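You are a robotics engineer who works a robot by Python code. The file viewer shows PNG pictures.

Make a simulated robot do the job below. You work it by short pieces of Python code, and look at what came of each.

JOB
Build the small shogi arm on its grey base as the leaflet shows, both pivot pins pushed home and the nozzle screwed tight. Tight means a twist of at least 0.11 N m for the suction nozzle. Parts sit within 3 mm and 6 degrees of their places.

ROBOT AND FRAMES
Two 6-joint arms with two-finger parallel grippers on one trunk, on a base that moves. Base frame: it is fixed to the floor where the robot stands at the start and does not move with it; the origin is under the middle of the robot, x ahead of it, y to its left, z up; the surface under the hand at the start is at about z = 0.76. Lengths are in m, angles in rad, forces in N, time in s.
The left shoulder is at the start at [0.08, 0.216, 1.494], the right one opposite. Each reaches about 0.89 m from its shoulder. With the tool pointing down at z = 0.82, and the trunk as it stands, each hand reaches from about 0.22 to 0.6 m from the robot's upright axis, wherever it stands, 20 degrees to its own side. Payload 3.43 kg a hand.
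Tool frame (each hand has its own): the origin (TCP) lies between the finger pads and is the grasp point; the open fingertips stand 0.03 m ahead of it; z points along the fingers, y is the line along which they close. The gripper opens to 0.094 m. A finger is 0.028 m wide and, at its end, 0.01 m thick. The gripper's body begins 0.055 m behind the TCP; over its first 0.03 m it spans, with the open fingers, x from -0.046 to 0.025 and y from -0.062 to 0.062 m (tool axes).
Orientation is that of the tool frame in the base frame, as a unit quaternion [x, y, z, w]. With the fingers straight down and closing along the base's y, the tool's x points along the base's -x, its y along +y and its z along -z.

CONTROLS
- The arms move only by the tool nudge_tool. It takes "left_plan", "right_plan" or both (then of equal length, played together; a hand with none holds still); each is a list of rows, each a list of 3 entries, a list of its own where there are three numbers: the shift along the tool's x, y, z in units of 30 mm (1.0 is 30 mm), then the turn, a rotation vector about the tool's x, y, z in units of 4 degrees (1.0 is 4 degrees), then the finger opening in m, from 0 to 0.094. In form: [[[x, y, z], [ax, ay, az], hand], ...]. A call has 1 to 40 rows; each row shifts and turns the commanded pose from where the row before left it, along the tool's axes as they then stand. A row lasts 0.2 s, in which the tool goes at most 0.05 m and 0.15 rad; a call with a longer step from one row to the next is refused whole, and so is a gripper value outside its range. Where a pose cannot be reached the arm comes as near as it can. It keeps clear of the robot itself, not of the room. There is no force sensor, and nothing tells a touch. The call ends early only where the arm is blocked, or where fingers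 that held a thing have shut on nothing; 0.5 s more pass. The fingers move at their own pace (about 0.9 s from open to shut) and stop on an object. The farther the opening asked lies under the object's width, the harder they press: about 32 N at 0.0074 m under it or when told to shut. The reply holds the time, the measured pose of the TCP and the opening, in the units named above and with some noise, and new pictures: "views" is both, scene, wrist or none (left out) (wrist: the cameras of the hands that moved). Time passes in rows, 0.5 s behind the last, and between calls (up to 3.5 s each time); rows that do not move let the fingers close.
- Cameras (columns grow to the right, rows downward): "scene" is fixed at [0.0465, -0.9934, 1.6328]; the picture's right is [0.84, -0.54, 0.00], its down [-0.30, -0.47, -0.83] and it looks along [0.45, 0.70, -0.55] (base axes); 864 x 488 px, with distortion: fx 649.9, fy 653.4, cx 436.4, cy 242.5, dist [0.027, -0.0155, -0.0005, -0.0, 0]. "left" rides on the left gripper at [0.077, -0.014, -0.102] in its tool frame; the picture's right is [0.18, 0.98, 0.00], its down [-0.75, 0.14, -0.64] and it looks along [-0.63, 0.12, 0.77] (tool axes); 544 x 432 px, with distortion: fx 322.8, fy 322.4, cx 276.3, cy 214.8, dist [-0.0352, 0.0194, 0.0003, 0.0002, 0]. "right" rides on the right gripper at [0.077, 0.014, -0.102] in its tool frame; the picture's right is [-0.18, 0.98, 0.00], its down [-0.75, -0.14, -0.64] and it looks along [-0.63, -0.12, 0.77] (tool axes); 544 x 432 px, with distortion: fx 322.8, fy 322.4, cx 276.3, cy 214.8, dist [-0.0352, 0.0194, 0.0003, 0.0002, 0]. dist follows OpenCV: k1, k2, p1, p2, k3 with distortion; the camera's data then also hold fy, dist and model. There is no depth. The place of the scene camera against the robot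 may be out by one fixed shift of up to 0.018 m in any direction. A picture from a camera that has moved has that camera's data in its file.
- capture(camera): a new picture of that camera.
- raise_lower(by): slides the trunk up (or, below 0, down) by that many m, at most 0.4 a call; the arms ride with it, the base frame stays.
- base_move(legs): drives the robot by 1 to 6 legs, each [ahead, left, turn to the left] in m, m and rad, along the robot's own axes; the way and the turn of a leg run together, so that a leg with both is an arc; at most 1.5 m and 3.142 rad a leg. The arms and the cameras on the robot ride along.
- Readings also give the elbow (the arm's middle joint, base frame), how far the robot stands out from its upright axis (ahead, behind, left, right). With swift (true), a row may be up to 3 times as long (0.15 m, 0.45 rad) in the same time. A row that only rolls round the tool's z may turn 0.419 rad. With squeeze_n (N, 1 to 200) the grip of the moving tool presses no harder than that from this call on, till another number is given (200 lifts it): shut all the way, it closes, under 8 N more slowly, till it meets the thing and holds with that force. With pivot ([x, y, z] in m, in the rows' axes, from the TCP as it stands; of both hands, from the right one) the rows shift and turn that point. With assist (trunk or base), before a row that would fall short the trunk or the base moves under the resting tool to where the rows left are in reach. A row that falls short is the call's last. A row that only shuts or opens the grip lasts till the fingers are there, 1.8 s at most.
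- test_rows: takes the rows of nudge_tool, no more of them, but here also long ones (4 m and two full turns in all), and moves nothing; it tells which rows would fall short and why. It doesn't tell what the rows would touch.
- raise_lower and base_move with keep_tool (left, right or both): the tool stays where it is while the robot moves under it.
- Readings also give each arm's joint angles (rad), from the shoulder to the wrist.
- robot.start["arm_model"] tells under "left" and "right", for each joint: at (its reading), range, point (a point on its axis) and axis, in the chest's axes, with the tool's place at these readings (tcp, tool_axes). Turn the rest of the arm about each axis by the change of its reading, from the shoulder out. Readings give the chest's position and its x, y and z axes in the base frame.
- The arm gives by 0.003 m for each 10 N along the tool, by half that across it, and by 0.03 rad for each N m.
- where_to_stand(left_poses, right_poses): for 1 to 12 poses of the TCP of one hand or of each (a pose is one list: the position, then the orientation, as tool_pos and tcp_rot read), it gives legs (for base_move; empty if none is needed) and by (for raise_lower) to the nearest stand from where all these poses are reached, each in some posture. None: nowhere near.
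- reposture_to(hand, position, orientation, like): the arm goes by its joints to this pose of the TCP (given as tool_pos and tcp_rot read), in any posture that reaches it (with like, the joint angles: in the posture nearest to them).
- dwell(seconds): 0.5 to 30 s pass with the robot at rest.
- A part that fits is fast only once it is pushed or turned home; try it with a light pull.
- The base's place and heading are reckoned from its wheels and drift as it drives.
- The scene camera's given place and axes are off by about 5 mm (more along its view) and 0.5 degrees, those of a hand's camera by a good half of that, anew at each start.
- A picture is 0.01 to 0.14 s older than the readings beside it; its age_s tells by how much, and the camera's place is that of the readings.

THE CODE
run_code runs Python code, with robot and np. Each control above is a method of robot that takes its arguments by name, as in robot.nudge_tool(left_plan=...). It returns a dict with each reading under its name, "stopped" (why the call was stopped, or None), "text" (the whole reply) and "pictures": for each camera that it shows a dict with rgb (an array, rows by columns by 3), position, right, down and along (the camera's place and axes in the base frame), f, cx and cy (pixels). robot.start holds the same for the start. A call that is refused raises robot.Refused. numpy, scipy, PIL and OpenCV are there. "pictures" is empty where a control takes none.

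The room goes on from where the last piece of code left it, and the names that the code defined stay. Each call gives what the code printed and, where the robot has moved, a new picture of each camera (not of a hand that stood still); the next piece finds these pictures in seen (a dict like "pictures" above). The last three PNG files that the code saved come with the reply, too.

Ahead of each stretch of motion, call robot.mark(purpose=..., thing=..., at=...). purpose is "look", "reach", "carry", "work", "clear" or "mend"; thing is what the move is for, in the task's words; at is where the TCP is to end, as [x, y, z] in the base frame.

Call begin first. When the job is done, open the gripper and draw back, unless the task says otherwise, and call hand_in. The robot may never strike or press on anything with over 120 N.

Request:
begin()

```text
The code runs in /workdir/runs/start0.
t: 0.0
left_tool_pos: [0.5052, 0.2889, 1.0406]
left_tcp_rot: [0.0, 1.0, 0.001, -0.001]
left_width: 0.0941
left_joint angles: [0.169, 0.248, 0.0, 1.738, 0.0, -1.986, -0.169]
left_elbow: [0.2005, 0.2384, 1.1511]
right_tool_pos: [0.4459, -0.1099, 1.0271]
right_tcp_rot: [0.0, 1.0, 0.0, 0.0]
right_width: 0.0937
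right_joint angles: [-0.281, 0.11, 0.0, 1.874, 0.0, -1.984, 0.281]
right_elbow: [0.151, -0.1979, 1.138]
trunk travel left (down, up): [-0.826, 0.014]
robot x, y, heading: [0.003, -0.0004, 0.003]
stands out: [0.551, 0.332, 0.35, 0.304]
chest position: [-0.0, 0.0001, 1.4945]
chest axes: [[1.0, 0.0, -0.0002], [0.0, 1.0, 0.0], [0.0002, 0.0, 1.0]]
at 0 s; pictures: scene, right, left
```

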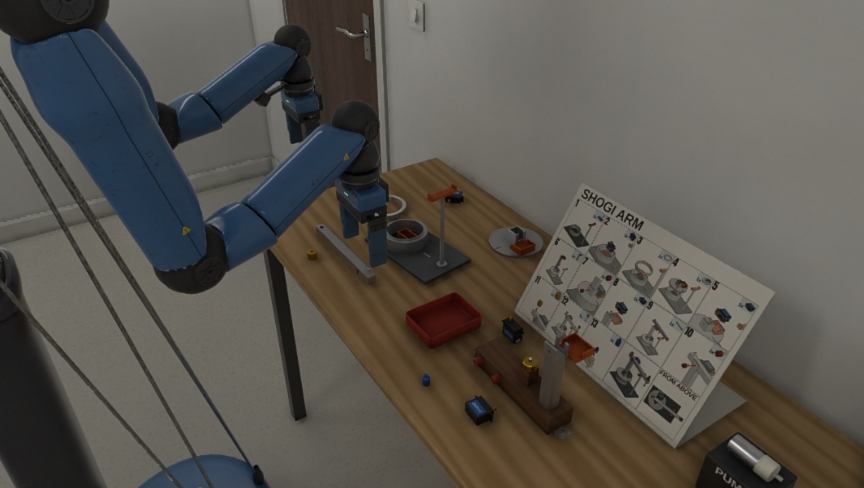

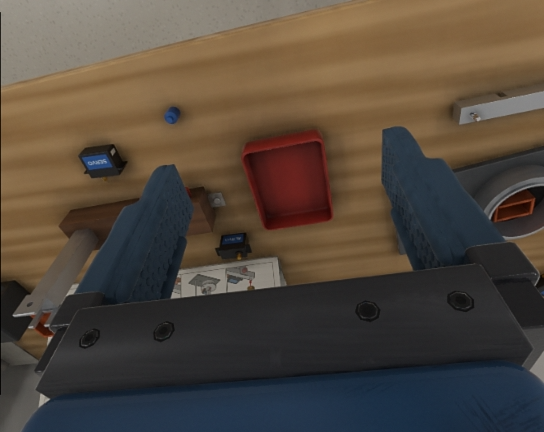

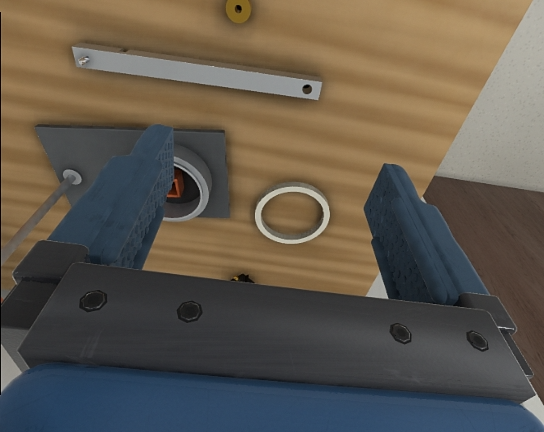

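```python
import cv2, os
from PIL import Image
print(robot.start.keys())
print(robot.start['text'])
print(robot.start['arm_model'])
P=robot.start['pictures']
for k,v in P.items():
    print(k,{a:(b if a!='rgb' else b.shape) for a,b in v.items()})
def save(name,img):
    Image.fromarray(np.clip(img,0,255).astype(np.uint8)).save(name)
def crop(img,x0,y0,x1,y1,s=4,gain=1):
    return cv2.resize(img[y0:y1,x0:x1].astype(np.float32),None,fx=s,fy=s,interpolation=cv2.INTER_CUBIC)*gain
imgs=[robot.capture(camera='scene')['pictures']['scene']['rgb'].astype(np.float32) for i in range(12)]
S0=np.mean(imgs,0)
save('leaf.png',crop(S0,500,170,790,460,4,1.5))
save('parts.png',crop(S0,290,160,620,450,4,1.5))
```

```text
dict_keys(['stopped', 'text', 't', 'left_tool_pos', 'left_tcp_rot', 'left_width', 'left_joint angles', 'left_elbow', 'right_tool_pos', 'right_tcp_rot', 'right_width', 'right_joint angles', 'right_elbow', 'trunk travel left (down, up)', 'robot x, y, heading', 'stands out', 'chest position', 'chest axes', 'pictures', 'arm_model'])
t: 0.0
left_tool_pos: [0.5052, 0.2889, 1.0406]
left_tcp_rot: [0.0, 1.0, 0.001, -0.001]
left_width: 0.0941
left_joint angles: [0.169, 0.248, 0.0, 1.738, 0.0, -1.986, -0.169]
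left_elbow: [0.2005, 0.2384, 1.1511]
right_tool_pos: [0.4459, -0.1099, 1.0271]
right_tcp_rot: [0.0, 1.0, 0.0, 0.0]
right_width: 0.0937
right_joint angles: [-0.281, 0.11, 0.0, 1.874, 0.0, -1.984, 0.281]
right_elbow: [0.151, -0.1979, 1.138]
trunk travel left (down, up): [-0.826, 0.014]
robot x, y, heading: [0.003, -0.0004, 0.003]
stands out: [0.551, 0.332, 0.35, 0.304]
chest position: [-0.0, 0.0001, 1.4945]
chest axes: [[1.0, 0.0, -0.0002], [0.0, 1.0, 0.0], [0.0002, 0.0, 1.0]]
{'left': {'at': [0.16877, 0.24819, 0.0, 1.73817, 0.0, -1.98653, -0.16877], 'range': [[-1.8675, 1.8675], [-1.15192, 2.16421], [0.0, 0.0], [0.03491, 2.56563], [-2.86234, 2.86234], [-2.00713, 2.00713], [-3.00197, 3.00197]], 'point': [[0.0797, 0.2156, 0.1021], [0.0797, 0.2156, 0.0002], [0.106, 0.2201, -0.1052], [0.2029, 0.2366, -0.342], [0.3093, 0.2547, -0.3348], [0.504, 0.2879, -0.2475], [0.504, 0.2879, -0.3175]], 'axis': [[-0.0002, 0.0, 1.0], [0.168, -0.9858, 0.0], [0.0, 0.0, 0.0], [0.168, -0.9858, 0.0], [-0.9018, -0.1537, -0.404], [0.168, -0.9858, 0.0], [-0.0002, -0.0001, 1.0]], 'slides': [False, False, False, False, False, False, False], 'tcp': [0.504, 0.2879, -0.4525], 'tool_axes': [[-1.0, 0.0, -0.0002], [0.0, 1.0, 0.0001], [0.0002, 0.0001, -1.0]]}, 'right': {'at': [-0.28013, 0.10978, 0.0, 1.87431, 0.0, -1.98409, 0.2803], 'range': [[-1.8675, 1.8675], [-1.15192, 2.16421], [0.0, 0.0], [0.03491, 2.56563], [-2.86234, 2.86234], [-2.00713, 2.00713], [-3.00197, 3.00197]], 'point': [[0.0797, -0.2157, 0.1021], [0.0797, -0.2157, 0.0002], [0.0911, -0.2124, -0.1079], [0.1532, -0.1945, -0.356], [0.257, -0.1647, -0.349], [0.447, -0.11, -0.2623], [0.447, -0.11, -0.3323]], 'axis': [[0.0002, 0.0, -1.0], [0.2765, -0.961, 0.0], [0.0, 0.0, 0.0], [0.2765, -0.961, 0.0], [0.88, 0.2532, 0.4018], [0.2765, -0.961, 0.0001], [0.0002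, 0.0, -1.0]], 'slides': [False, False, False, False, False, False, False], 'tcp': [0.447, -0.11, -0.4673], 'tool_axes': [[-1.0, 0.0001, -0.0002], [0.0001, 1.0, 0.0], [0.0002, 0.0, -1.0]]}}
scene {'position': array([ 0.0465, -0.9934,  1.6328]), 'right': array([ 0.8422, -0.5392,  0.    ]), 'down': array([-0.2992, -0.4672, -0.832 ]), 'along': array([ 0.4486,  0.7007, -0.5548]), 'f': 649.9, 'cx': 436.4, 'cy': 242.5, 'fy': 653.4, 'dist': array([ 0.027 , -0.0155, -0.0005, -0.    ,  0.    ]), 'model': 'radial', 'age_s': 0.016, 'rgb': (488, 864, 3)}
right {'position': array([ 0.3697, -0.0971,  1.1279]), 'right': array([0.1838, 0.983 , 0.0021]), 'down': array([ 0.7535, -0.1423,  0.6418]), 'along': array([ 0.6313, -0.1164, -0.7668]), 'f': 322.8, 'cx': 276.3, 'cy': 214.8, 'fy': 322.4, 'dist': array([-0.0352,  0.0194,  0.0003,  0.0002,  0.    ]), 'model': 'radial', 'age_s': 0.04, 'rgb': (432, 544, 3)}
left {'position': array([0.4271, 0.2736, 1.1441]), 'right': array([-0.1829,  0.9831,  0.0013]), 'down': array([0.7541, 0.1396, 0.6418]), 'along': array([ 0.6308,  0.1183, -0.7669]), 'f': 322.8, 'cx': 276.3, 'cy': 214.8, 'fy': 322.4, 'dist': array([-0.0352,  0.0194,  0.0003,  0.0002,  0.    ]), 'model': 'radial', 'age_s': 0.013, 'rgb': (432, 544, 3)}
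at 0 s; pictures: leaf.png, parts.png
```

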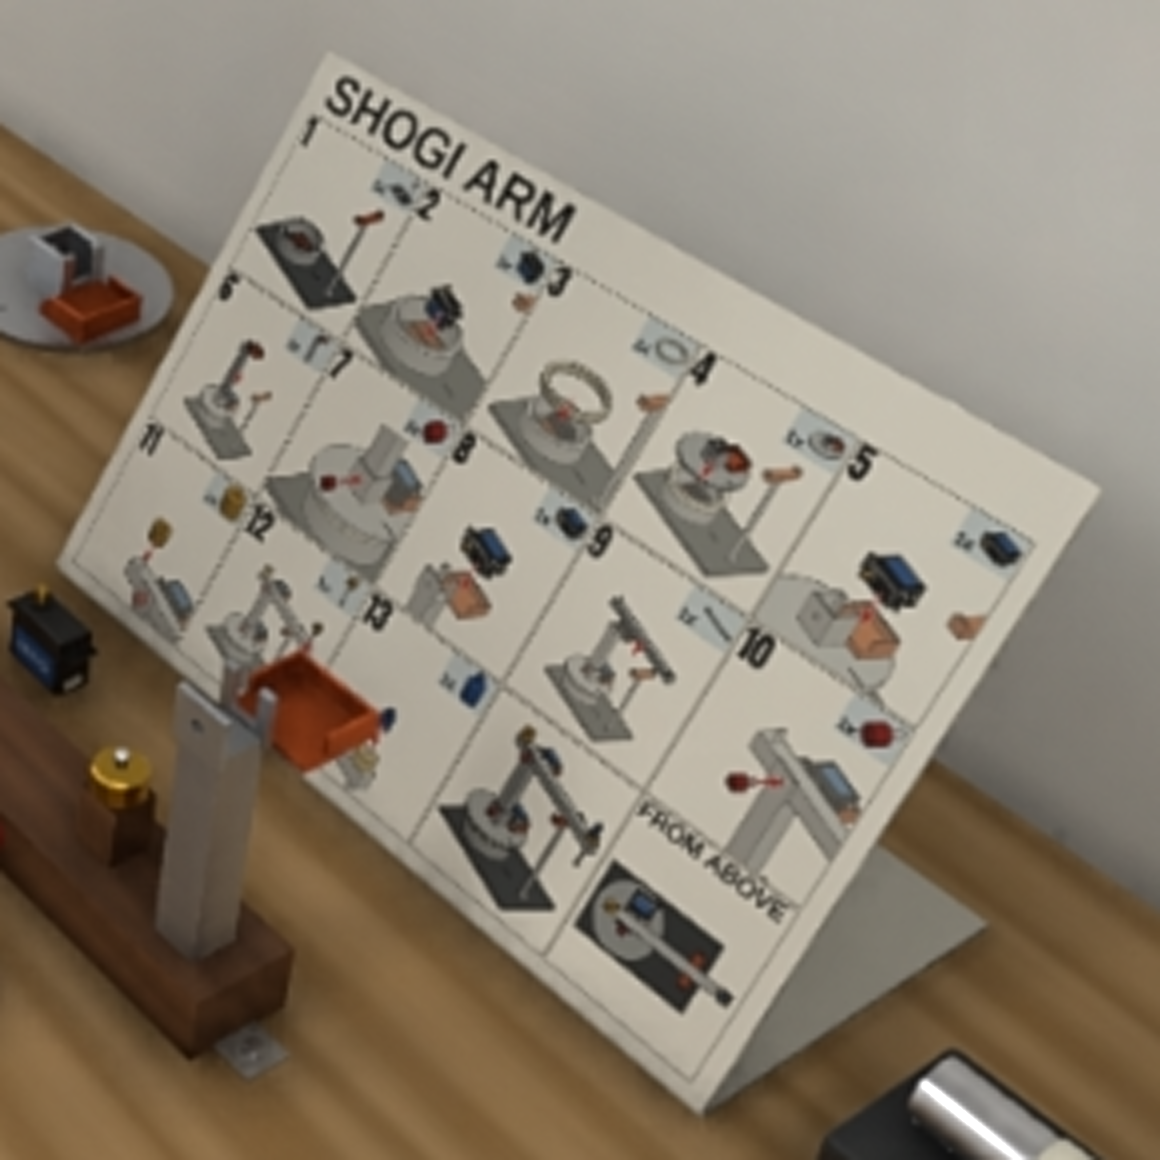

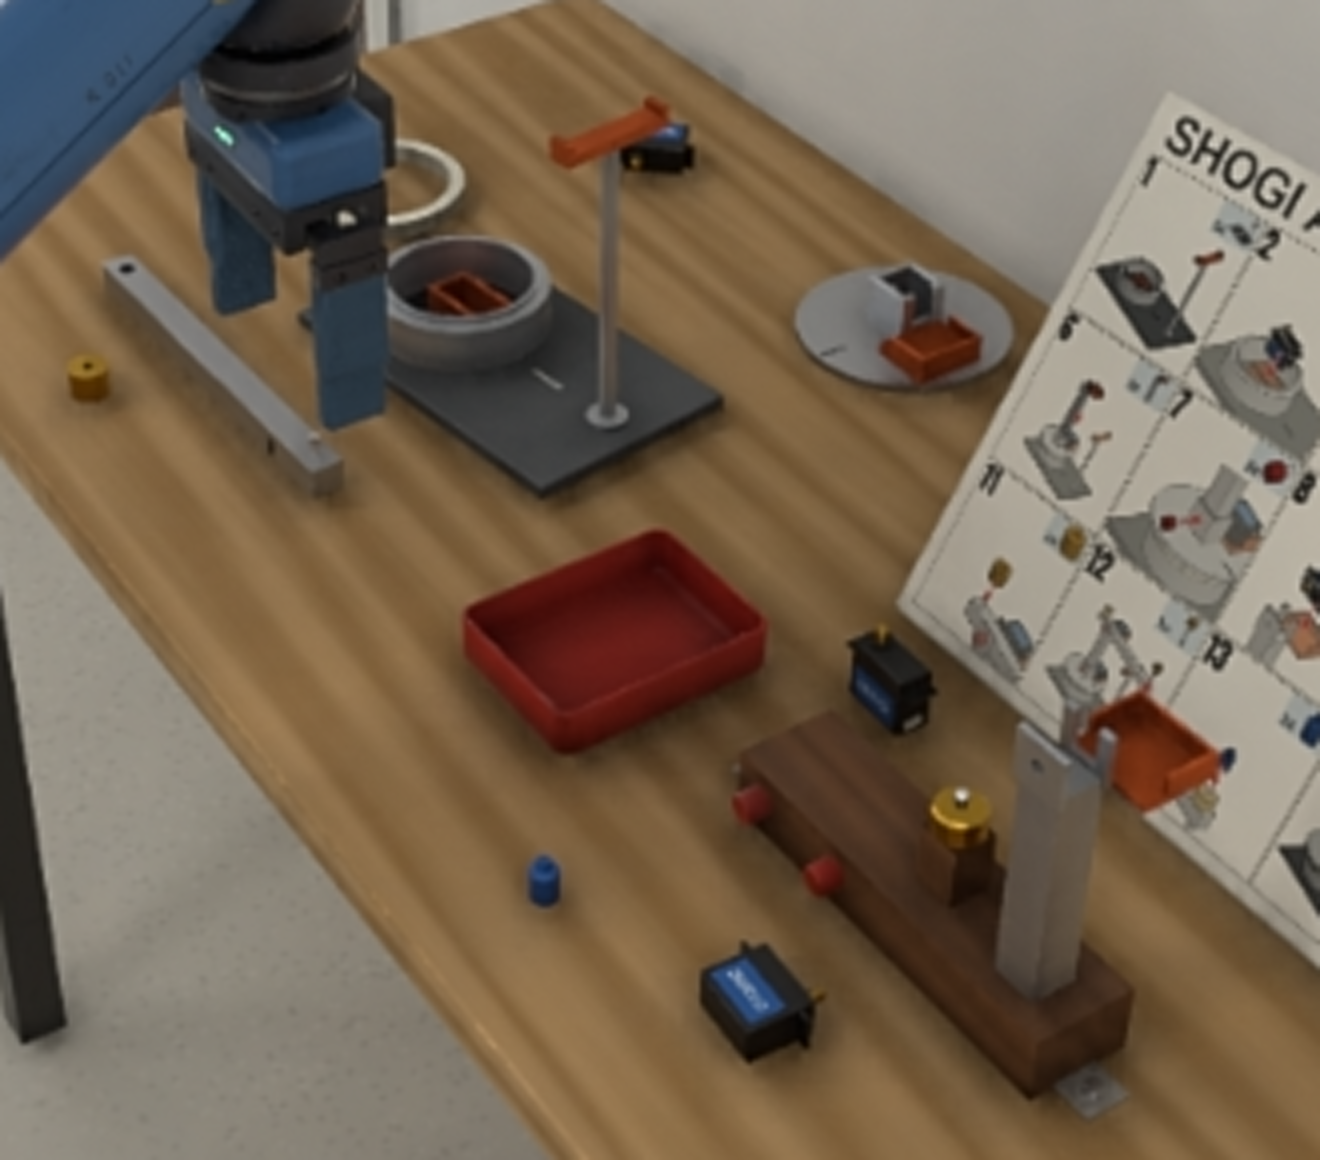

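```python
from scipy.spatial.transform import Rotation as Rot, Slerp
from scipy.optimize import least_squares
np.set_printoptions(precision=4,suppress=True,linewidth=160)
def Kof(c): return np.array([[c['f'],0,c['cx']],[0,c['fy'],c['cy']],[0,0,1.]])
def Rof(c):
    M=np.array([c['right'],c['down'],c['along']]).T
    u,s,vt=np.linalg.svd(M); return u@vt
def ray(c,uv):
    uv=np.array(uv,float).reshape(-1,1,2)
    n=cv2.undistortPoints(uv,Kof(c),np.array(c['dist'],float)).reshape(-1,2)
    d=np.c_[n,np.ones(len(n))]@Rof(c).T
    d/=np.linalg.norm(d,axis=1)[:,None]
    return d[0] if len(d)==1 else d
def onz(c,uv,z):
    d=np.atleast_2d(ray(c,uv)); p=np.array(c['position'])
    r=p+d*((z-p[2])/d[:,2])[:,None]
    return r[0] if len(r)==1 else r
def proj(c,X):
    X=np.array(X,float); sh=X.shape[:-1]
    q=(X.reshape(-1,3)-c['position'])@Rof(c)
    x=q[:,0]/q[:,2]; y=q[:,1]/q[:,2]; r2=x*x+y*y
    k1,k2,p1,p2,k3=c['dist']
    f=1+k1*r2+k2*r2*r2+k3*r2**3
    xd=x*f+2*p1*x*y+p2*(r2+2*x*x); yd=y*f+p1*(r2+2*y*y)+2*p2*x*y
    return np.c_[xd*c['f']+c['cx'],yd*c['fy']+c['cy']].reshape(*sh,2)
def tri(*obs):
    A=np.zeros((3,3));b=np.zeros(3)
    for c,uv in obs:
        d=ray(c,uv); M=np.eye(3)-np.outer(d,d); A+=M; b+=M@c['position']
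    X=np.linalg.solve(A,b)
    return X,[np.round(proj(c,X)-uv,1) for c,uv in obs]
def grab(cam,n=8):
    cs=[robot.capture(camera=cam) for i in range(n)]
    ps=[r['pictures'][cam] for r in cs]
    c=dict(ps[0])
    for k in ['position','right','down','along']: c[k]=np.mean([p[k] for p in ps],0)
    c['rgb']=np.mean([p['rgb'].astype(np.float32) for p in ps],0)
    c['sd']=np.std([p['position'] for p in ps],0)
    return c
r=robot.capture(camera='left'); print(r.keys(), r['text'])
SC=dict(P['scene']); SC['rgb']=S0
L0=grab('left'); R0=grab('right'); print(L0['sd'],L0['position'],R0['sd'],R0['position'])
print('nozzle',tri((SC,(426,377)),(R0,(172,115))))
print('weight',tri((SC,(312,251.5)),(L0,(238,9))))
print('hole',tri((SC,(321.5,227)),(L0,(307,89))))
print('stud',tri((SC,(368.5,269)),(L0,(81,63)),(R0,(478,119))))
src=np.float32([[582.5,183],[775,292.5],[676,448],[514.5,312]])
H=cv2.getPerspectiveTransform(src,np.float32([[0,0],[1500,0],[1500,1000],[0,1000]]))
save('leafr.png',cv2.warpPerspective(S0,H,(1500,1000),flags=cv2.INTER_LANCZOS4)*1.6)
save('l0.png',crop(L0['rgb'],0,0,544,300,2.5,1.3))
save('r0.png',crop(R0['rgb'],0,50,544,350,2.5,1.3))
```

```text
dict_keys(['stopped', 'text', 'taken', 'pictures']) taken
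[0. 0. 0.] [0.4271 0.2736 1.1441] [0. 0. 0.] [ 0.3697 -0.0971  1.1279]
nozzle (array([ 0.5002, -0.2493,  0.752 ]), [array([ 0.1, -0.1]), array([-0. , -0.3])])
weight (array([0.4838, 0.2434, 0.7545]), [array([-0.9,  0.3]), array([-0.8,  2.3])])
hole (array([0.5502, 0.334 , 0.7525]), [array([-0.4,  0.2]), array([-0.3,  0.9])])
stud (array([0.5561, 0.0906, 0.7795]), [array([-1.2, -3.7]), array([ 4.1, -0.1]), array([-10.1,  -0.6])])
at 0 s; pictures: leafr.png, l0.png, r0.png
```

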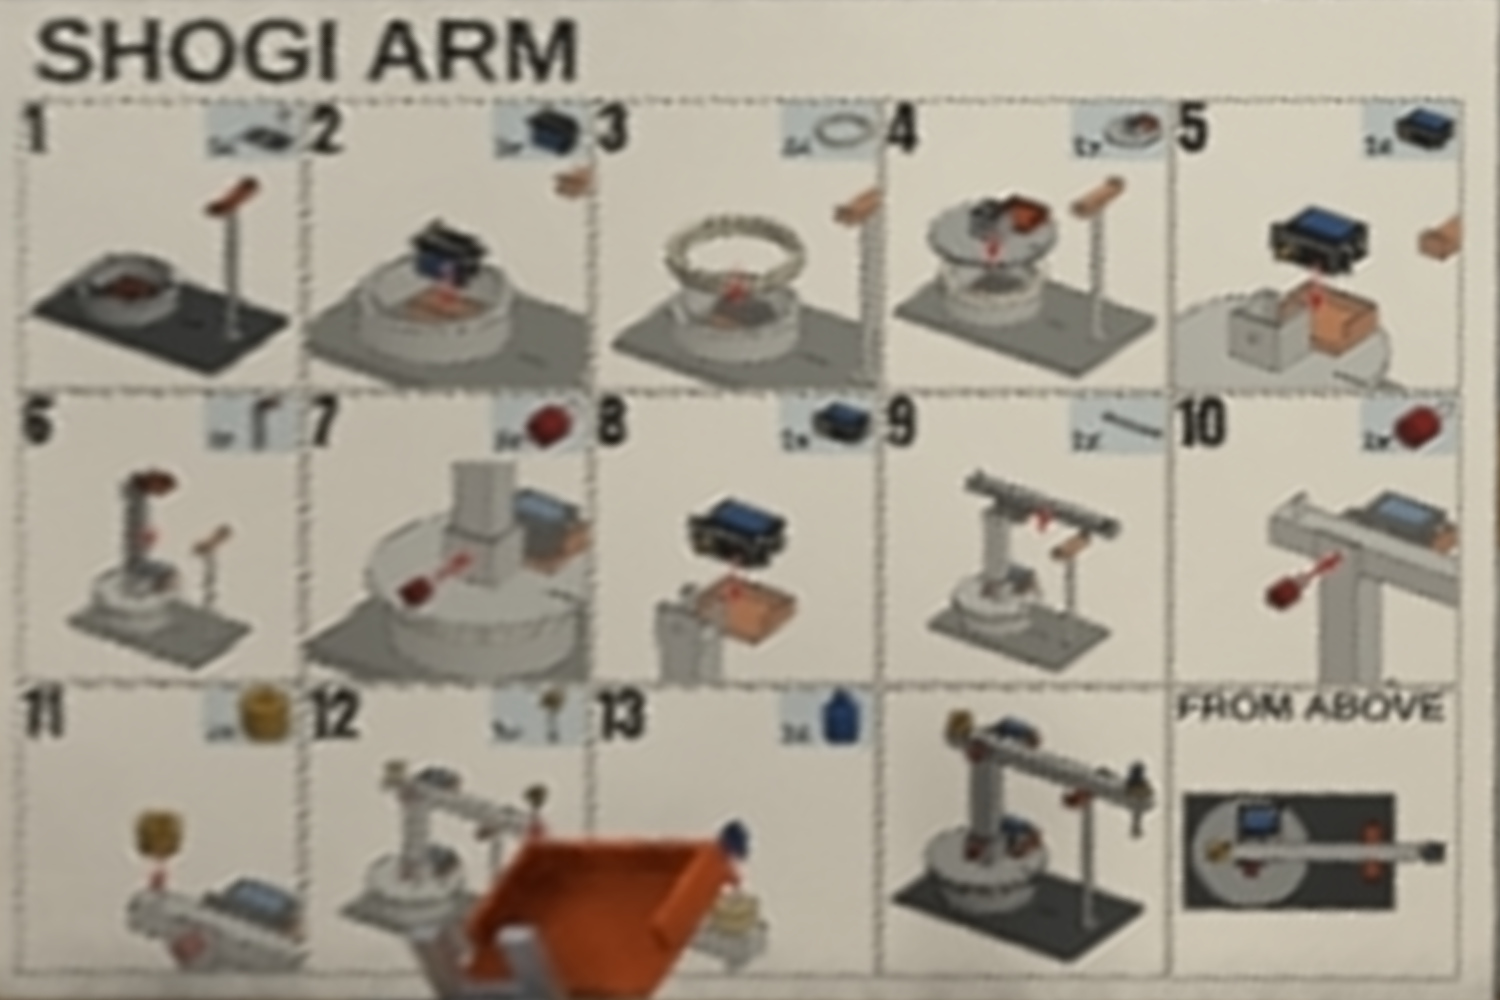

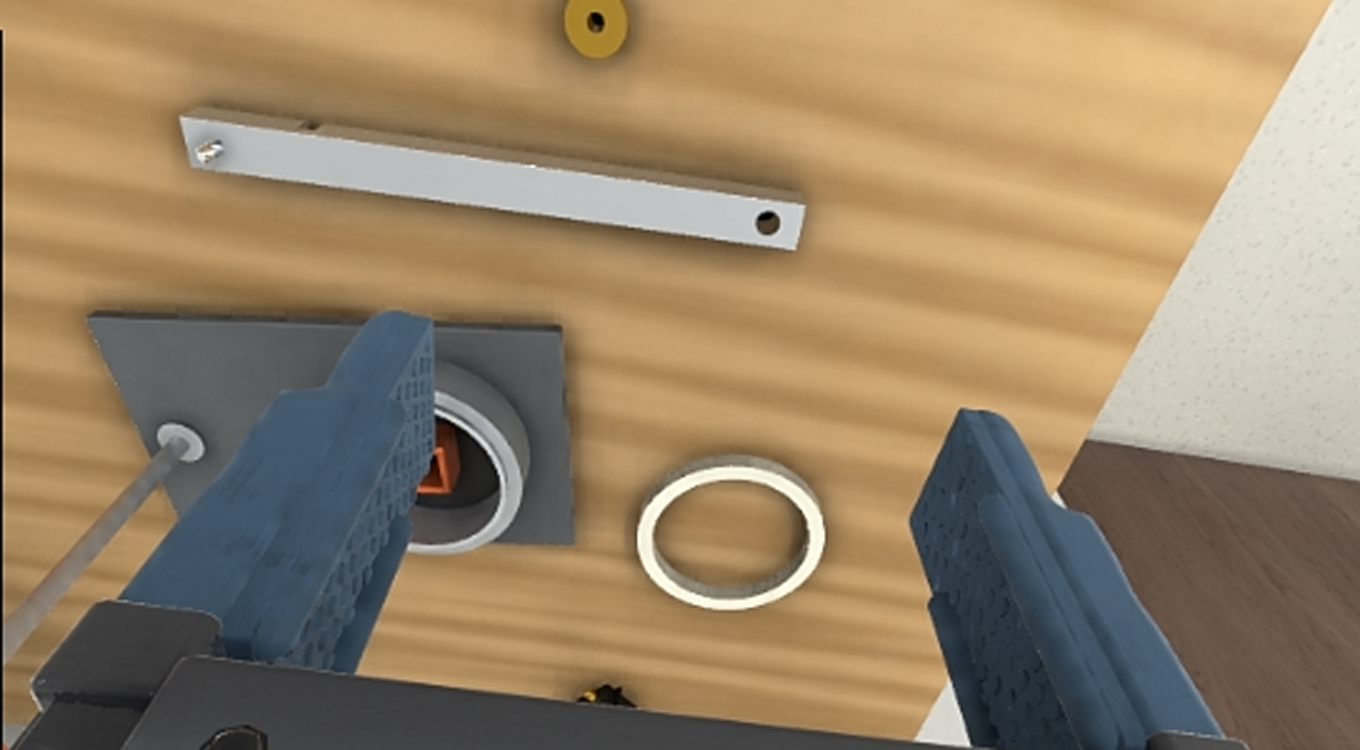

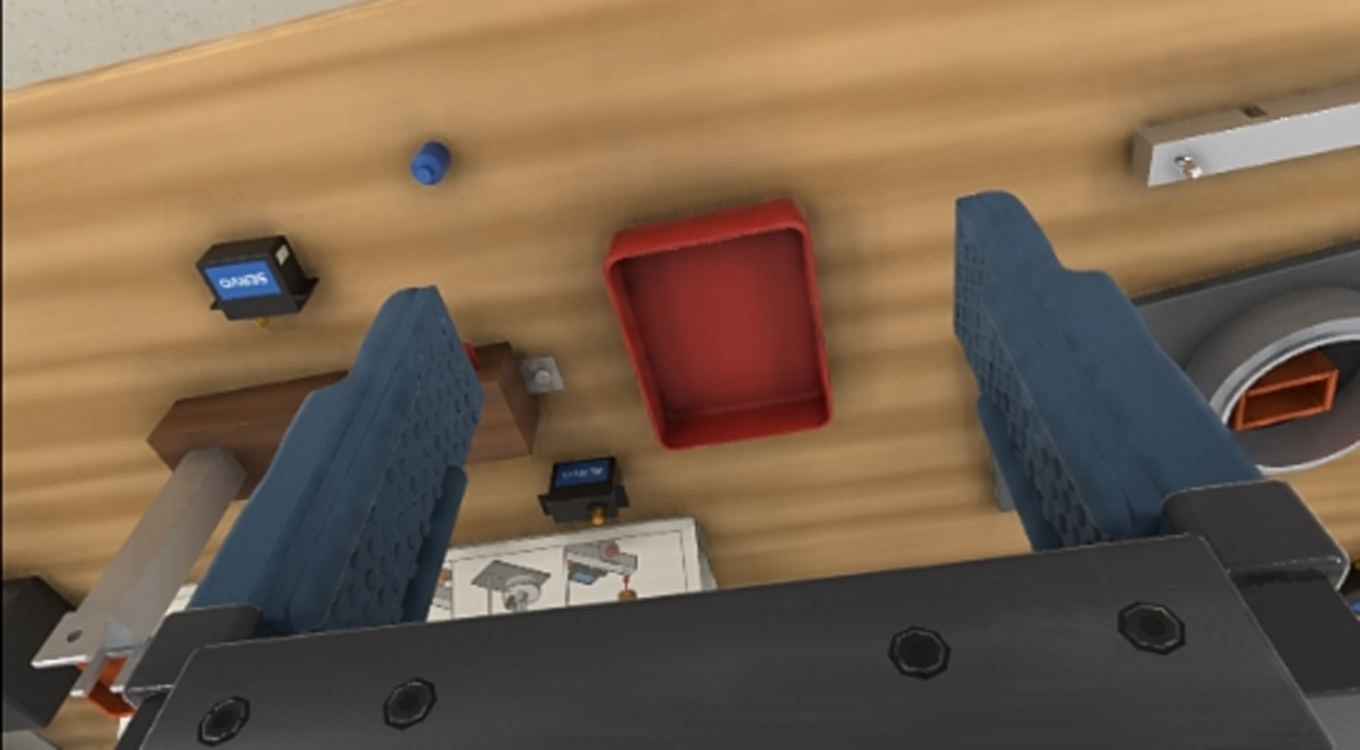

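```python
def ortho(c,x0,x1,y0,y1,z,res=0.001,gain=1.3,grid=0.05):
    # up = +x, right = -y
    xs=np.arange(x1,x0,-res); ys=np.arange(y1,y0,-res)
    X,Y=np.meshgrid(xs,ys,indexing='ij')
    W=np.stack([X,Y,np.full_like(X,z)],-1)
    uv=proj(c,W).astype(np.float32)
    q=(W-c['position'])@Rof(c)
    bad=(q[...,2]<=0.01)|(np.hypot(q[...,0],q[...,1])>1.3*q[...,2])
    uv[bad]=-10
    im=cv2.remap(c['rgb'].astype(np.float32),uv[...,0],uv[...,1],cv2.INTER_CUBIC)*gain
    im=np.ascontiguousarray(np.clip(im,0,255).astype(np.uint8))
    if grid:
        for x in np.arange(np.ceil(x0/grid)*grid,x1,grid):
            i=int(round((x1-x)/res)); cv2.putText(im,'%.3f'%x,(2,i+4),0,0.4,(0,255,0),1)
            for y in np.arange(np.ceil(y0/grid)*grid,y1,grid):
                j=int(round((y1-y)/res)); cv2.drawMarker(im,(j,i),(0,255,0),cv2.MARKER_CROSS,5,1)
        for y in np.arange(np.ceil(y0/grid)*grid,y1,grid):
            j=int(round((y1-y)/res)); cv2.putText(im,'%.3f'%y,(j-18,12),0,0.35,(0,255,0),1)
    return im
def zoom(c,x0,y0,x1,y1,s=6,gain=1.3,tick=10,gamma=1):
    im=crop(c['rgb'],x0,y0,x1,y1,s,gain)
    im=np.ascontiguousarray((255*(np.clip(im,0,255)/255)**gamma).astype(np.uint8))
    for u in range((x0//tick+1)*tick,x1,tick):
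        j=int((u-x0+0.5)*s-0.5); cv2.line(im,(j,0),(j,6),(0,255,0),1); cv2.putText(im,str(u),(j-12,18),0,0.4,(0,255,0),1)
    for v in range((y0//tick+1)*tick,y1,tick):
        i=int((v-y0+0.5)*s-0.5); cv2.line(im,(0,i),(6,i),(0,255,0),1); cv2.putText(im,str(v),(8,i+4),0,0.4,(0,255,0),1)
    return im
def unz(p,x0,y0,s): return (np.array(p,float)+0.5)/s-0.5+[x0,y0]
s_=lambda *p:(SC,unz(p,290,160,4)); l_=lambda *p:(L0,unz(p,0,0,2.5)); r_=lambda *p:(R0,unz(p,0,50,2.5))
print('plate near right',tri(s_(541,487),l_(87,318)))
print('plate near left',tri(s_(300,317),l_(562,332)))
print('plate far right',tri(s_(722,399),r_(1001,511)))
print('post foot',tri(s_(607,414),l_(180,443)))
print('bar corners',tri(s_(311,475),l_(180,117),r_(1153,146)),tri(s_(343,461),l_(192,166),r_(1148,186)),tri(s_(103,264),l_(805,206)),tri(s_(133,256),l_(797,250)))
print('stud top',tri(s_(314,437),l_(203,156),r_(1194,171)))
print('servo1 shaft',tri(s_(883,628),r_(597,519)))
print('fork hole',tri(s_(1035,766),r_(74,635)))
print('block corner',tri(s_(1035,1045),r_(148,440)), tri(s_(1033,1095),r_(178,402)))
save('o1.png',ortho(SC,0.35,1.15,-0.8,0.65,0.735,0.001,1.5))
```

```text
plate near right (array([ 0.6544, -0.0002,  0.7549]), [array([ 1. , -0.9]), array([ 0.3, -2.4])])
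plate near left (array([0.6263, 0.2412, 0.743 ]), [array([ 0.6, -0.4]), array([ 0.3, -1.3])])
plate far right (array([0.8053, 0.0369, 0.7414]), [array([ 1.2, -2.9]), array([-1.9, -4. ])])
post foot (array([0.7215, 0.0343, 0.7596]), [array([ 1.2, -1.4]), array([ 0.4, -3. ])])
bar corners (array([0.5457, 0.0768, 0.7657]), [array([-0.9, -3.5]), array([4.1, 0.4]), array([-9.2, -1. ])]) (array([0.5659, 0.0779, 0.7661]), [array([-1.2, -3.3]), array([3.9, 0.6]), array([-8.8, -0.8])]) (array([0.5397, 0.3492, 0.752 ]), [array([-0.6,  0.2]), array([-0.5,  1.3])]) (array([0.5615, 0.3516, 0.7493]), [array([-0.4,  0.2]), array([-0.4,  1. ])])
stud top (array([0.5552, 0.0904, 0.7796]), [array([-1.1, -3.4]), array([ 3.8, -0.1]), array([-9.4, -0.4])])
servo1 shaft (array([ 0.7202, -0.2228,  0.7839]), [array([ 1.3, -2.1]), array([-0.8, -3.1])])
fork hole (array([ 0.6221, -0.4353,  0.9082]), [array([ 1.8, -2.9]), array([-1. , -4.7])])
block corner (array([ 0.6127, -0.4655,  0.7778]), [array([ 2. , -2.3]), array([-0.8, -3.4])]) (array([ 0.6145, -0.4653,  0.7433]), [array([ 1.4, -1.4]), array([-0.5, -2.2])])
at 0 s; pictures: o1.png
```

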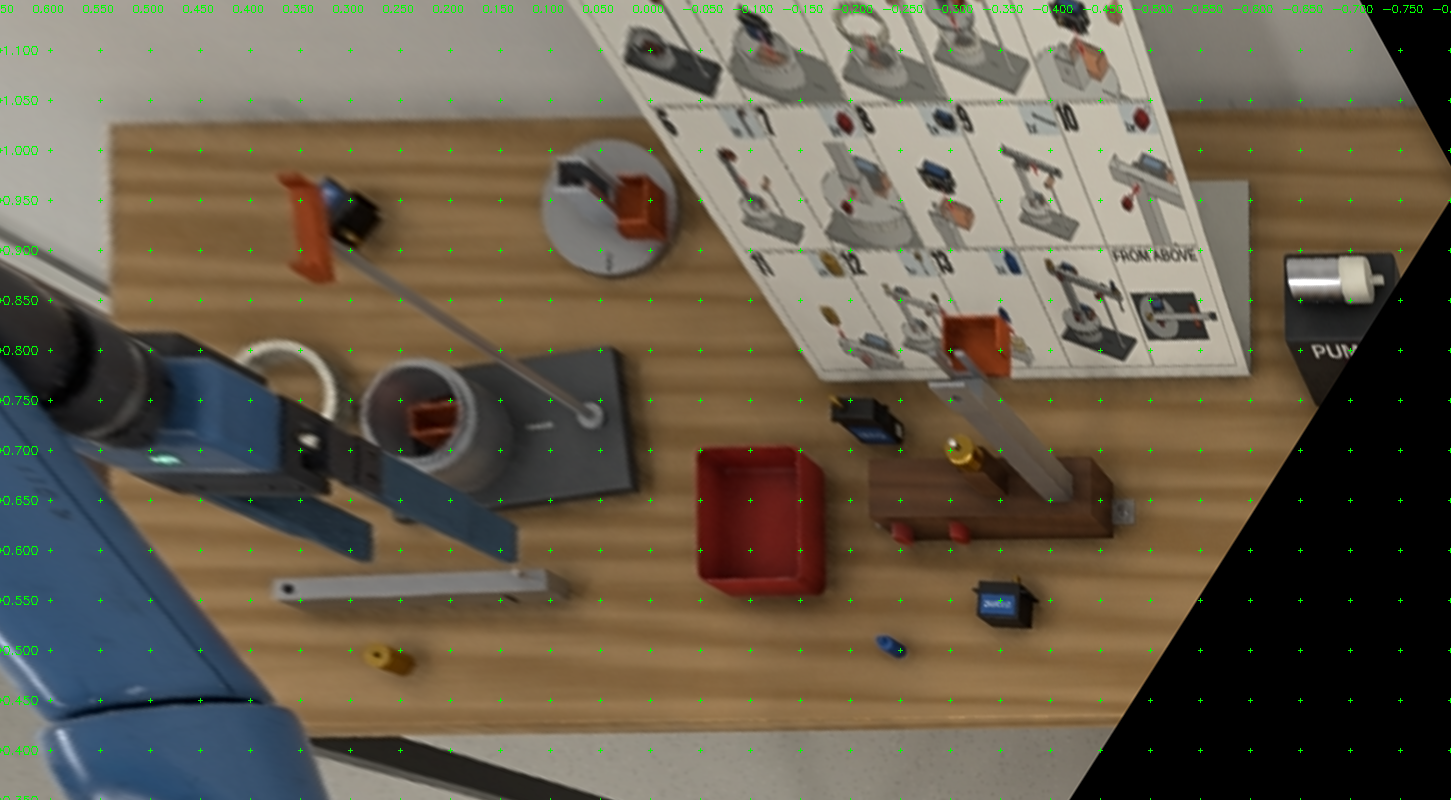

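```python
save('a.png',zoom(SC,0,0,432,488,2,1.6,50))
save('b.png',zoom(SC,240,10,420,280,5,1.8,20))
print(robot.where_to_stand(left_poses=[[0.935,0.035,0.78,0.7071,0.7071,0,0],[0.93,0.29,0.77,0,1,0,0],[0.705,0.18,0.86,0,1,0,0]]))
print(robot.where_to_stand(left_poses=[[0.935,0.035,0.78,0.7071,0.7071,0,0]]))
```

```text
{'stopped': None, 'text': 'legs: None\nby: None', 'legs': None, 'by': None, 'pictures': {}}
{'stopped': None, 'text': 'legs: [[0.225, 0.075, 0.0], [0.0, 0.0, -1.047]]\nby: -0.3', 'legs': [[0.225, 0.075, 0.0], [0.0, 0.0, -1.047]], 'by': -0.3, 'pictures': {}}
at 0 s; pictures: scene, a.png, b.png
```

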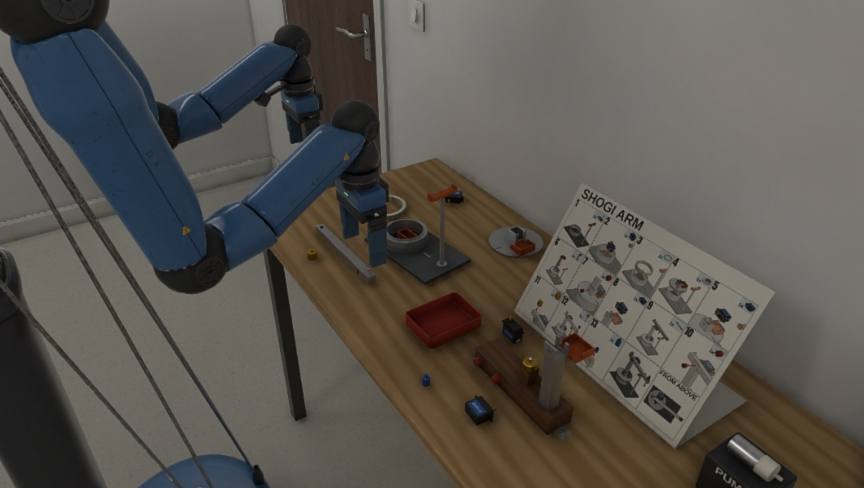

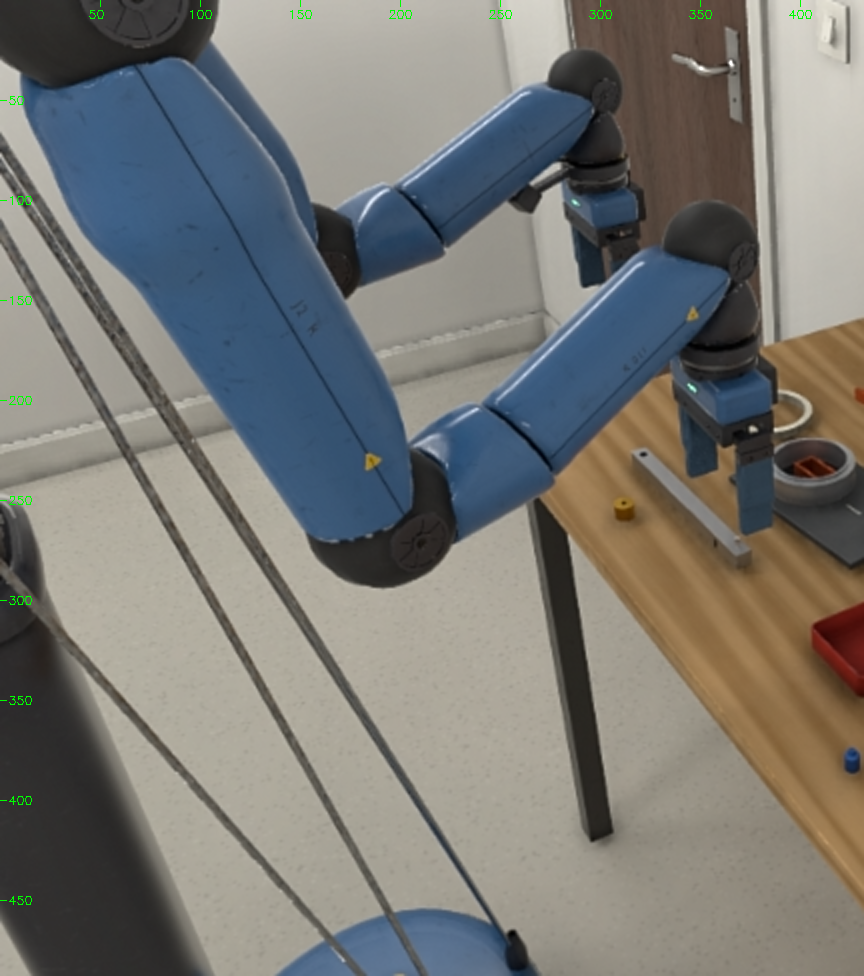

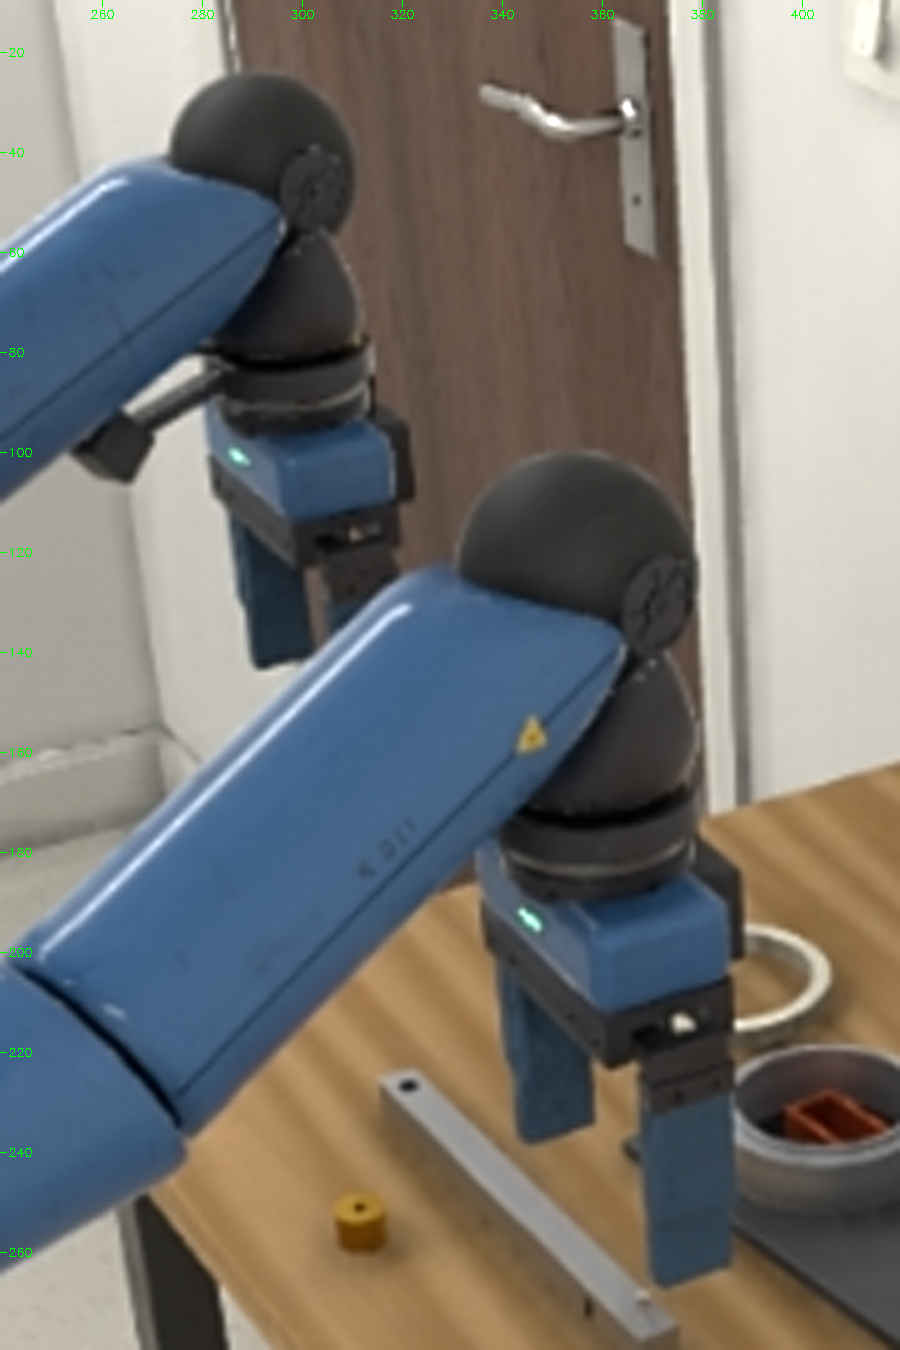

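```python
AM=robot.start['arm_model']
for h in AM:
    for k in ['at','range','point','axis','tcp','tool_axes']: AM[h][k]=np.array(AM[h][k],float)
def rv(v): return cv2.Rodrigues(np.array(v,float))[0]
def vr(R): return Rot.from_matrix(R).as_rotvec()
def Rz(d): return rv([0,0,np.radians(d)])
def Ry(d): return rv([0,np.radians(d),0])
def Rx(d): return rv([np.radians(d),0,0])
DOWN=np.diag([-1.,1,-1])
def ori(yaw=0,lean=0,side=0): return Rz(yaw)@Rx(side)@Ry(-lean)@DOWN   # lean>0: fingers point away from the camera side
def ypr(R):
    e=Rot.from_matrix(R@DOWN).as_euler('ZXY',degrees=True); return np.array([e[0],-e[2],e[1]])
def fk(h,q,full=False):
    m=AM[h]; R=np.eye(3); t=np.zeros(3); pts=[]; axs=[]
    for i in range(7):
        pts.append(R@m['point'][i]+t); a=m['axis'][i]
        if i==2: axs.append(a); continue
        a=a/np.linalg.norm(a); axs.append(R@a)
        Ri=rv(a*(q[i]-m['at'][i])); ti=m['point'][i]-Ri@m['point'][i]
        t=R@ti+t; R=R@Ri
    p=R@m['tcp']+t; Rt=R@m['tool_axes'].T
    return (p,Rt,np.array(pts),np.array(axs)) if full else (p,Rt)
def ik(h,p,R,q0,chest,cyaw=0):
    C=Rz(cyaw); p=C.T@(np.array(p)-chest); R=C.T@R; q=np.array(q0,float)
    for it in range(80):
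        pc,Rc,pts,axs=fk(h,q,True)
        e=np.r_[p-pc,0.3*vr(R@Rc.T)]
        if np.linalg.norm(e)<2e-5: break
        J=np.r_[np.cross(axs,pc-pts).T,0.3*axs.T]
        dq=J.T@np.linalg.solve(J@J.T+1e-5*np.eye(6),e)
        q+=dq*min(1,0.3/np.abs(dq).max())
    rg=AM[h]['range']; mg=np.minimum(q-rg[:,0],rg[:,1]-q); mg[2]=9
    return q,np.linalg.norm(e),mg
def hrange(h,p,R,bx,by):
    ok=[]
    for z in np.arange(1.0,1.51,0.01):
        q,e,mg=ik(h,p,R,AM[h]['at'],np.array([bx,by,z]))
        if e<1e-3 and mg.min()>0.04 and q[3]>0.55: ok.append(round(z,2))
    return (ok[0],ok[-1]) if ok else None
T=[('servoA','right',[0.72,-0.23,0.79],ori(90)),('servoA up','right',[0.705,0.18,0.87],ori(96)),('servoA in','right',[0.705,0.18,0.80],ori(96)),
('ring','left',[0.74,0.36,0.77],ori(0)),('ring up','left',[0.705,0.18,0.86],ori(0)),('tt','left',[0.935,0.035,0.79],ori(-90)),('ttR','right',[0.935,0.035,0.79],ori(-90)),('servoC','left',[0.93,0.29,0.775],ori(-45)),('servoC up','left',[0.74,0.18,0.89],ori(6)),
('upper','right',[0.635,-0.43,0.88],ori(0,30)),('upper up','right',[0.705,0.18,0.97],ori(6,30)),('upper in','right',[0.705,0.18,0.92],ori(6,30)),
('pin','right',[0.59,-0.27,0.78],ori(0,30)),('pin1','right',[0.67,0.18,0.83],ori(6,30)),('pin2','right',[0.67,0.18,0.97],ori(6,30)),
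('servoB','right',[0.54,-0.36,0.775],ori(0)),('servoB up','right',[0.74,0.18,1.02],ori(6)),('fore','left',[0.55,0.2,0.77],ori(90)),('fore up','left',[0.71,0.1,1.02],ori(-84)),
('weight','left',[0.484,0.243,0.77],ori(0)),('weight up','left',[0.7,0.21,1.03],ori(0)),('tube','right',[0.65,-0.36,0.85],ori(0)),('tube up','right',[0.73,-0.04,1.09],ori(0)),('noz','right',[0.5,-0.25,0.77],ori(0)),('noz up','right',[0.73,-0.04,1.02],ori(0))]
for n,h,p,R in T: print(n,h,[hrange(h,p,R,*b) for b in [(0.25,0.0),(0.28,-0.03),(0.28,0.05),(0.18,0.0)]])
```

```text
servoA right [(np.float64(1.27), np.float64(1.5)), (np.float64(1.27), np.float64(1.5)), (np.float64(1.27), np.float64(1.5)), (np.float64(1.24), np.float64(1.48))]
servoA up right [(np.float64(1.27), np.float64(1.47)), (np.float64(1.26), np.float64(1.46)), (np.float64(1.31), np.float64(1.5)), (np.float64(1.21), np.float64(1.39))]
servoA in right [(np.float64(1.2), np.float64(1.4)), (np.float64(1.19), np.float64(1.39)), (np.float64(1.24), np.float64(1.47)), (np.float64(1.14), np.float64(1.32))]
ring left [(np.float64(1.23), np.float64(1.49)), (np.float64(1.24), np.float64(1.5)), (np.float64(1.25), np.float64(1.5)), (np.float64(1.2), np.float64(1.42))]
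ring up left [(np.float64(1.34), np.float64(1.5)), (np.float64(1.34), np.float64(1.5)), (np.float64(1.34), np.float64(1.5)), (np.float64(1.32), np.float64(1.5))]
tt left [(np.float64(1.08), np.float64(1.23)), (np.float64(1.14), np.float64(1.31)), (np.float64(1.1), np.float64(1.26)), None]
ttR right [(np.float64(1.02), np.float64(1.15)), (np.float64(1.06), np.float64(1.2)), (np.float64(1.12), np.float64(1.28)), None]
servoC left [(np.float64(1.11), np.float64(1.27)), (np.float64(1.14), np.float64(1.32)), (np.float64(1.15), np.float64(1.33)), None]
servoC up left [(np.float64(1.36), np.float64(1.5)), (np.float64(1.37), np.float64(1.5)), (np.float64(1.37), np.float64(1.5)), (np.float64(1.33), np.float64(1.5))]
upper right [(np.float64(1.22), np.float64(1.5)), (np.float64(1.22), np.float64(1.5)), (np.float64(1.23), np.float64(1.5)), (np.float64(1.2), np.float64(1.5))]
upper up right [(np.float64(1.24), np.float64(1.5)), (np.float64(1.24), np.float64(1.5)), (np.float64(1.28), np.float64(1.5)), (np.float64(1.18), np.float64(1.5))]
upper in right [(np.float64(1.19), np.float64(1.5)), (np.float64(1.19), np.float64(1.5)), (np.float64(1.23), np.float64(1.5)), (np.float64(1.13), np.float64(1.5))]
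pin right [(np.float64(1.19), np.float64(1.5)), (np.float64(1.21), np.float64(1.5)), (np.float64(1.19), np.float64(1.5)), (np.float64(1.12), np.float64(1.5))]
pin1 right [(np.float64(1.12), np.float64(1.5)), (np.float64(1.13), np.float64(1.49)), (np.float64(1.15), np.float64(1.5)), (np.float64(1.07), np.float64(1.46))]
pin2 right [(np.float64(1.26), np.float64(1.5)), (np.float64(1.27), np.float64(1.5)), (np.float64(1.29), np.float64(1.5)), (np.float64(1.21), np.float64(1.5))]
servoB right [(np.float64(1.26), np.float64(1.5)), (np.float64(1.25), np.float64(1.5)), (np.float64(1.26), np.float64(1.5)), (np.float64(1.26), np.float64(1.5))]
servoB up right [(np.float64(1.39), np.float64(1.5)), (np.float64(1.39), np.float64(1.5)), (np.float64(1.44), np.float64(1.5)), (np.float64(1.32), np.float64(1.48))]
fore left [(np.float64(1.25), np.float64(1.5)), (np.float64(1.24), np.float64(1.5)), (np.float64(1.24), np.float64(1.5)), (np.float64(1.26), np.float64(1.5))]
fore up left [(np.float64(1.49), np.float64(1.5)), (np.float64(1.5), np.float64(1.5)), (np.float64(1.5), np.float64(1.5)), (np.float64(1.47), np.float64(1.5))]
weight left [(np.float64(1.22), np.float64(1.5)), (np.float64(1.22), np.float64(1.5)), (np.float64(1.23), np.float64(1.5)), (np.float64(1.25), np.float64(1.5))]
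weight up left [None, None, None, (np.float64(1.49), np.float64(1.5))]
tube right [(np.float64(1.33), np.float64(1.5)), (np.float64(1.34), np.float64(1.5)), (np.float64(1.33), np.float64(1.5)), (np.float64(1.32), np.float64(1.5))]
tube up right [None, None, None, None]
noz right [(np.float64(1.23), np.float64(1.5)), (np.float64(1.22), np.float64(1.5)), (np.float64(1.23), np.float64(1.5)), (np.float64(1.25), np.float64(1.5))]
noz up right [(np.float64(1.48), np.float64(1.5)), (np.float64(1.49), np.float64(1.5)), (np.float64(1.5), np.float64(1.5)), (np.float64(1.45), np.float64(1.5))]
at 0 s; pictures: none, as the robot has not moved
```

```python
for i in range(3):
    r=robot.dwell(seconds=0.5)
    print(r['t'],r['left_tool_pos'],r['left_tcp_rot'],r['right_tool_pos'],r['right_tcp_rot'],r['right_joint angles'],r['robot x, y, heading'],r['chest position'],r['left_width'],r['right_width'])
    for h in ['left','right']:
        c=robot.capture(camera=h)['pictures'][h]; print('  ',h,repr(c['position'].tolist()),c['right'],c['down'],c['along'])
```

```text
0.5 [0.5052, 0.2889, 1.0406] [0.0, 1.0, 0.001, -0.001] [0.4458, -0.11, 1.0271] [0.0, 1.0, 0.0, 0.0] [-0.279, 0.11, 0.0, 1.874, 0.0, -1.984, 0.281] [0.003, -0.0004, 0.003] [-0.0, 0.0001, 1.4945] 0.0941 0.0937
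   left [0.4271, 0.2736, 1.1441] [-0.183   0.9831  0.0013] [0.7541 0.1396 0.6417] [ 0.6307  0.1184 -0.7669]
   right [0.3697, -0.0972, 1.1279] [0.1839 0.983  0.0019] [ 0.7536 -0.1423  0.6418] [ 0.6312 -0.1166 -0.7669]
1.0 [0.5052, 0.2889, 1.0406] [0.0, 1.0, 0.001, -0.001] [0.4458, -0.1099, 1.0271] [0.0, 1.0, 0.0, 0.0] [-0.281, 0.11, 0.0, 1.874, 0.0, -1.984, 0.281] [0.003, -0.0004, 0.003] [-0.0, 0.0001, 1.4945] 0.0941 0.0937
   left [0.4271, 0.2736, 1.1441] [-0.1829  0.9831  0.0013] [0.754  0.1396 0.6418] [ 0.6308  0.1183 -0.7669]
   right [0.3697, -0.0971, 1.1279] [0.1838 0.983  0.0021] [ 0.7535 -0.1422  0.6418] [ 0.6312 -0.1164 -0.7668]
1.5 [0.5052, 0.2889, 1.0406] [0.0, 1.0, 0.001, -0.001] [0.4459, -0.1099, 1.0271] [0.0, 1.0, 0.0, 0.0] [-0.281, 0.11, 0.0, 1.874, 0.0, -1.984, 0.281] [0.003, -0.0004, 0.003] [-0.0, 0.0001, 1.4945] 0.0941 0.0937
   left [0.4271, 0.2736, 1.1441] [-0.1829  0.9831  0.0013] [0.7541 0.1396 0.6418] [ 0.6308  0.1183 -0.7669]
   right [0.3697, -0.0971, 1.1279] [0.1838 0.983  0.0021] [ 0.7535 -0.1423  0.6419] [ 0.6313 -0.1164 -0.7668]
at 2 s; pictures: scene
```

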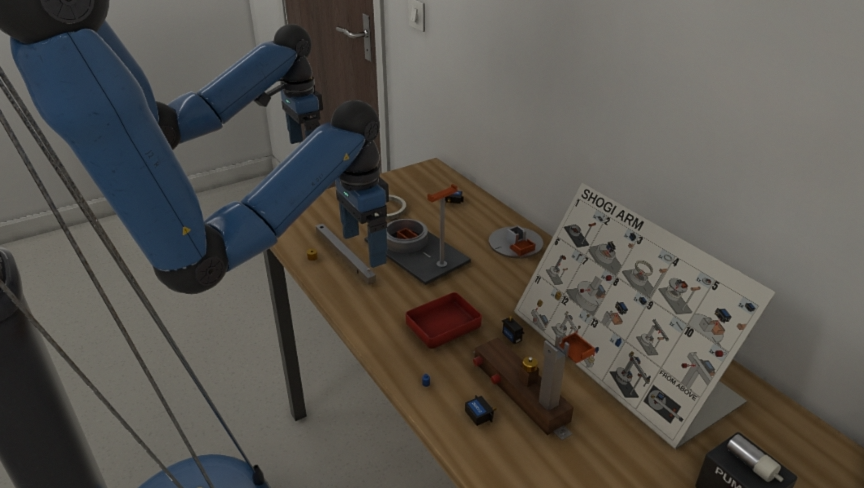

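```python
ST={'r':r}
V={}
def pose(h):
    r=ST['r']; return np.array(r[h+'_tool_pos']),Rot.from_quat(r[h+'_tcp_rot']).as_matrix()
def snap(name,cam,n=6):
    c=grab(cam,n); c['cam']=cam; c['name']=name; r=ST['r']; c['base']=np.array(r['robot x, y, heading']); c['chest']=np.array(r['chest position'])
    if cam!='scene':
        c['p'],c['R']=pose(cam); c['q']=np.array(r[cam+'_joint angles']); c['w']=r[cam+'_width']
    V[name]=c; return c
def status():
    r=ST['r']; print('t',r['t'],'stopped',r['stopped'],'base',r['robot x, y, heading'],'chest',r['chest position'])
    for h in ['left','right']:
        p,R=pose(h); print(' ',h,p,'ypr',ypr(R).round(2),'w',r[h+'_width'],'q',r[h+'_joint angles'])
snap('L0','left');snap('R0','right');snap('S0','scene',12)
robot.mark(purpose='reach',thing='base servo',at=[0.707,-0.12,1.027])
ST['r']=robot.base_move(legs=[[0.26,-0.01,0]]); status()
snap('L1','left');snap('R1','right');snap('S1','scene')
print(V['S1']['position'],V['L1']['position'],V['R1']['position'],ST['r']['chest axes'])
```

```text
t 4.6 stopped None base [0.2573, -0.0084, -0.003] chest [0.2557, -0.0119, 1.4943]
  left [0.761  0.2754 1.043 ] ypr [-0.34 -0.    0.  ] w 0.0941 q [0.169, 0.248, 0.0, 1.738, 0.0, -1.986, -0.169]
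  right [ 0.7024 -0.1211  1.0262] ypr [-0.23  0.   -0.11] w 0.0937 q [-0.281, 0.11, 0.0, 1.874, 0.0, -1.984, 0.281]
[ 0.0465 -0.9934  1.6328] [0.6849 0.2606 1.1448] [ 0.6241 -0.1094  1.1289] [[1.0, -0.005, 0.001], [0.005, 1.0, 0.0], [-0.001, 0.0, 1.0]]
at 5 s; pictures: scene, right, left
```

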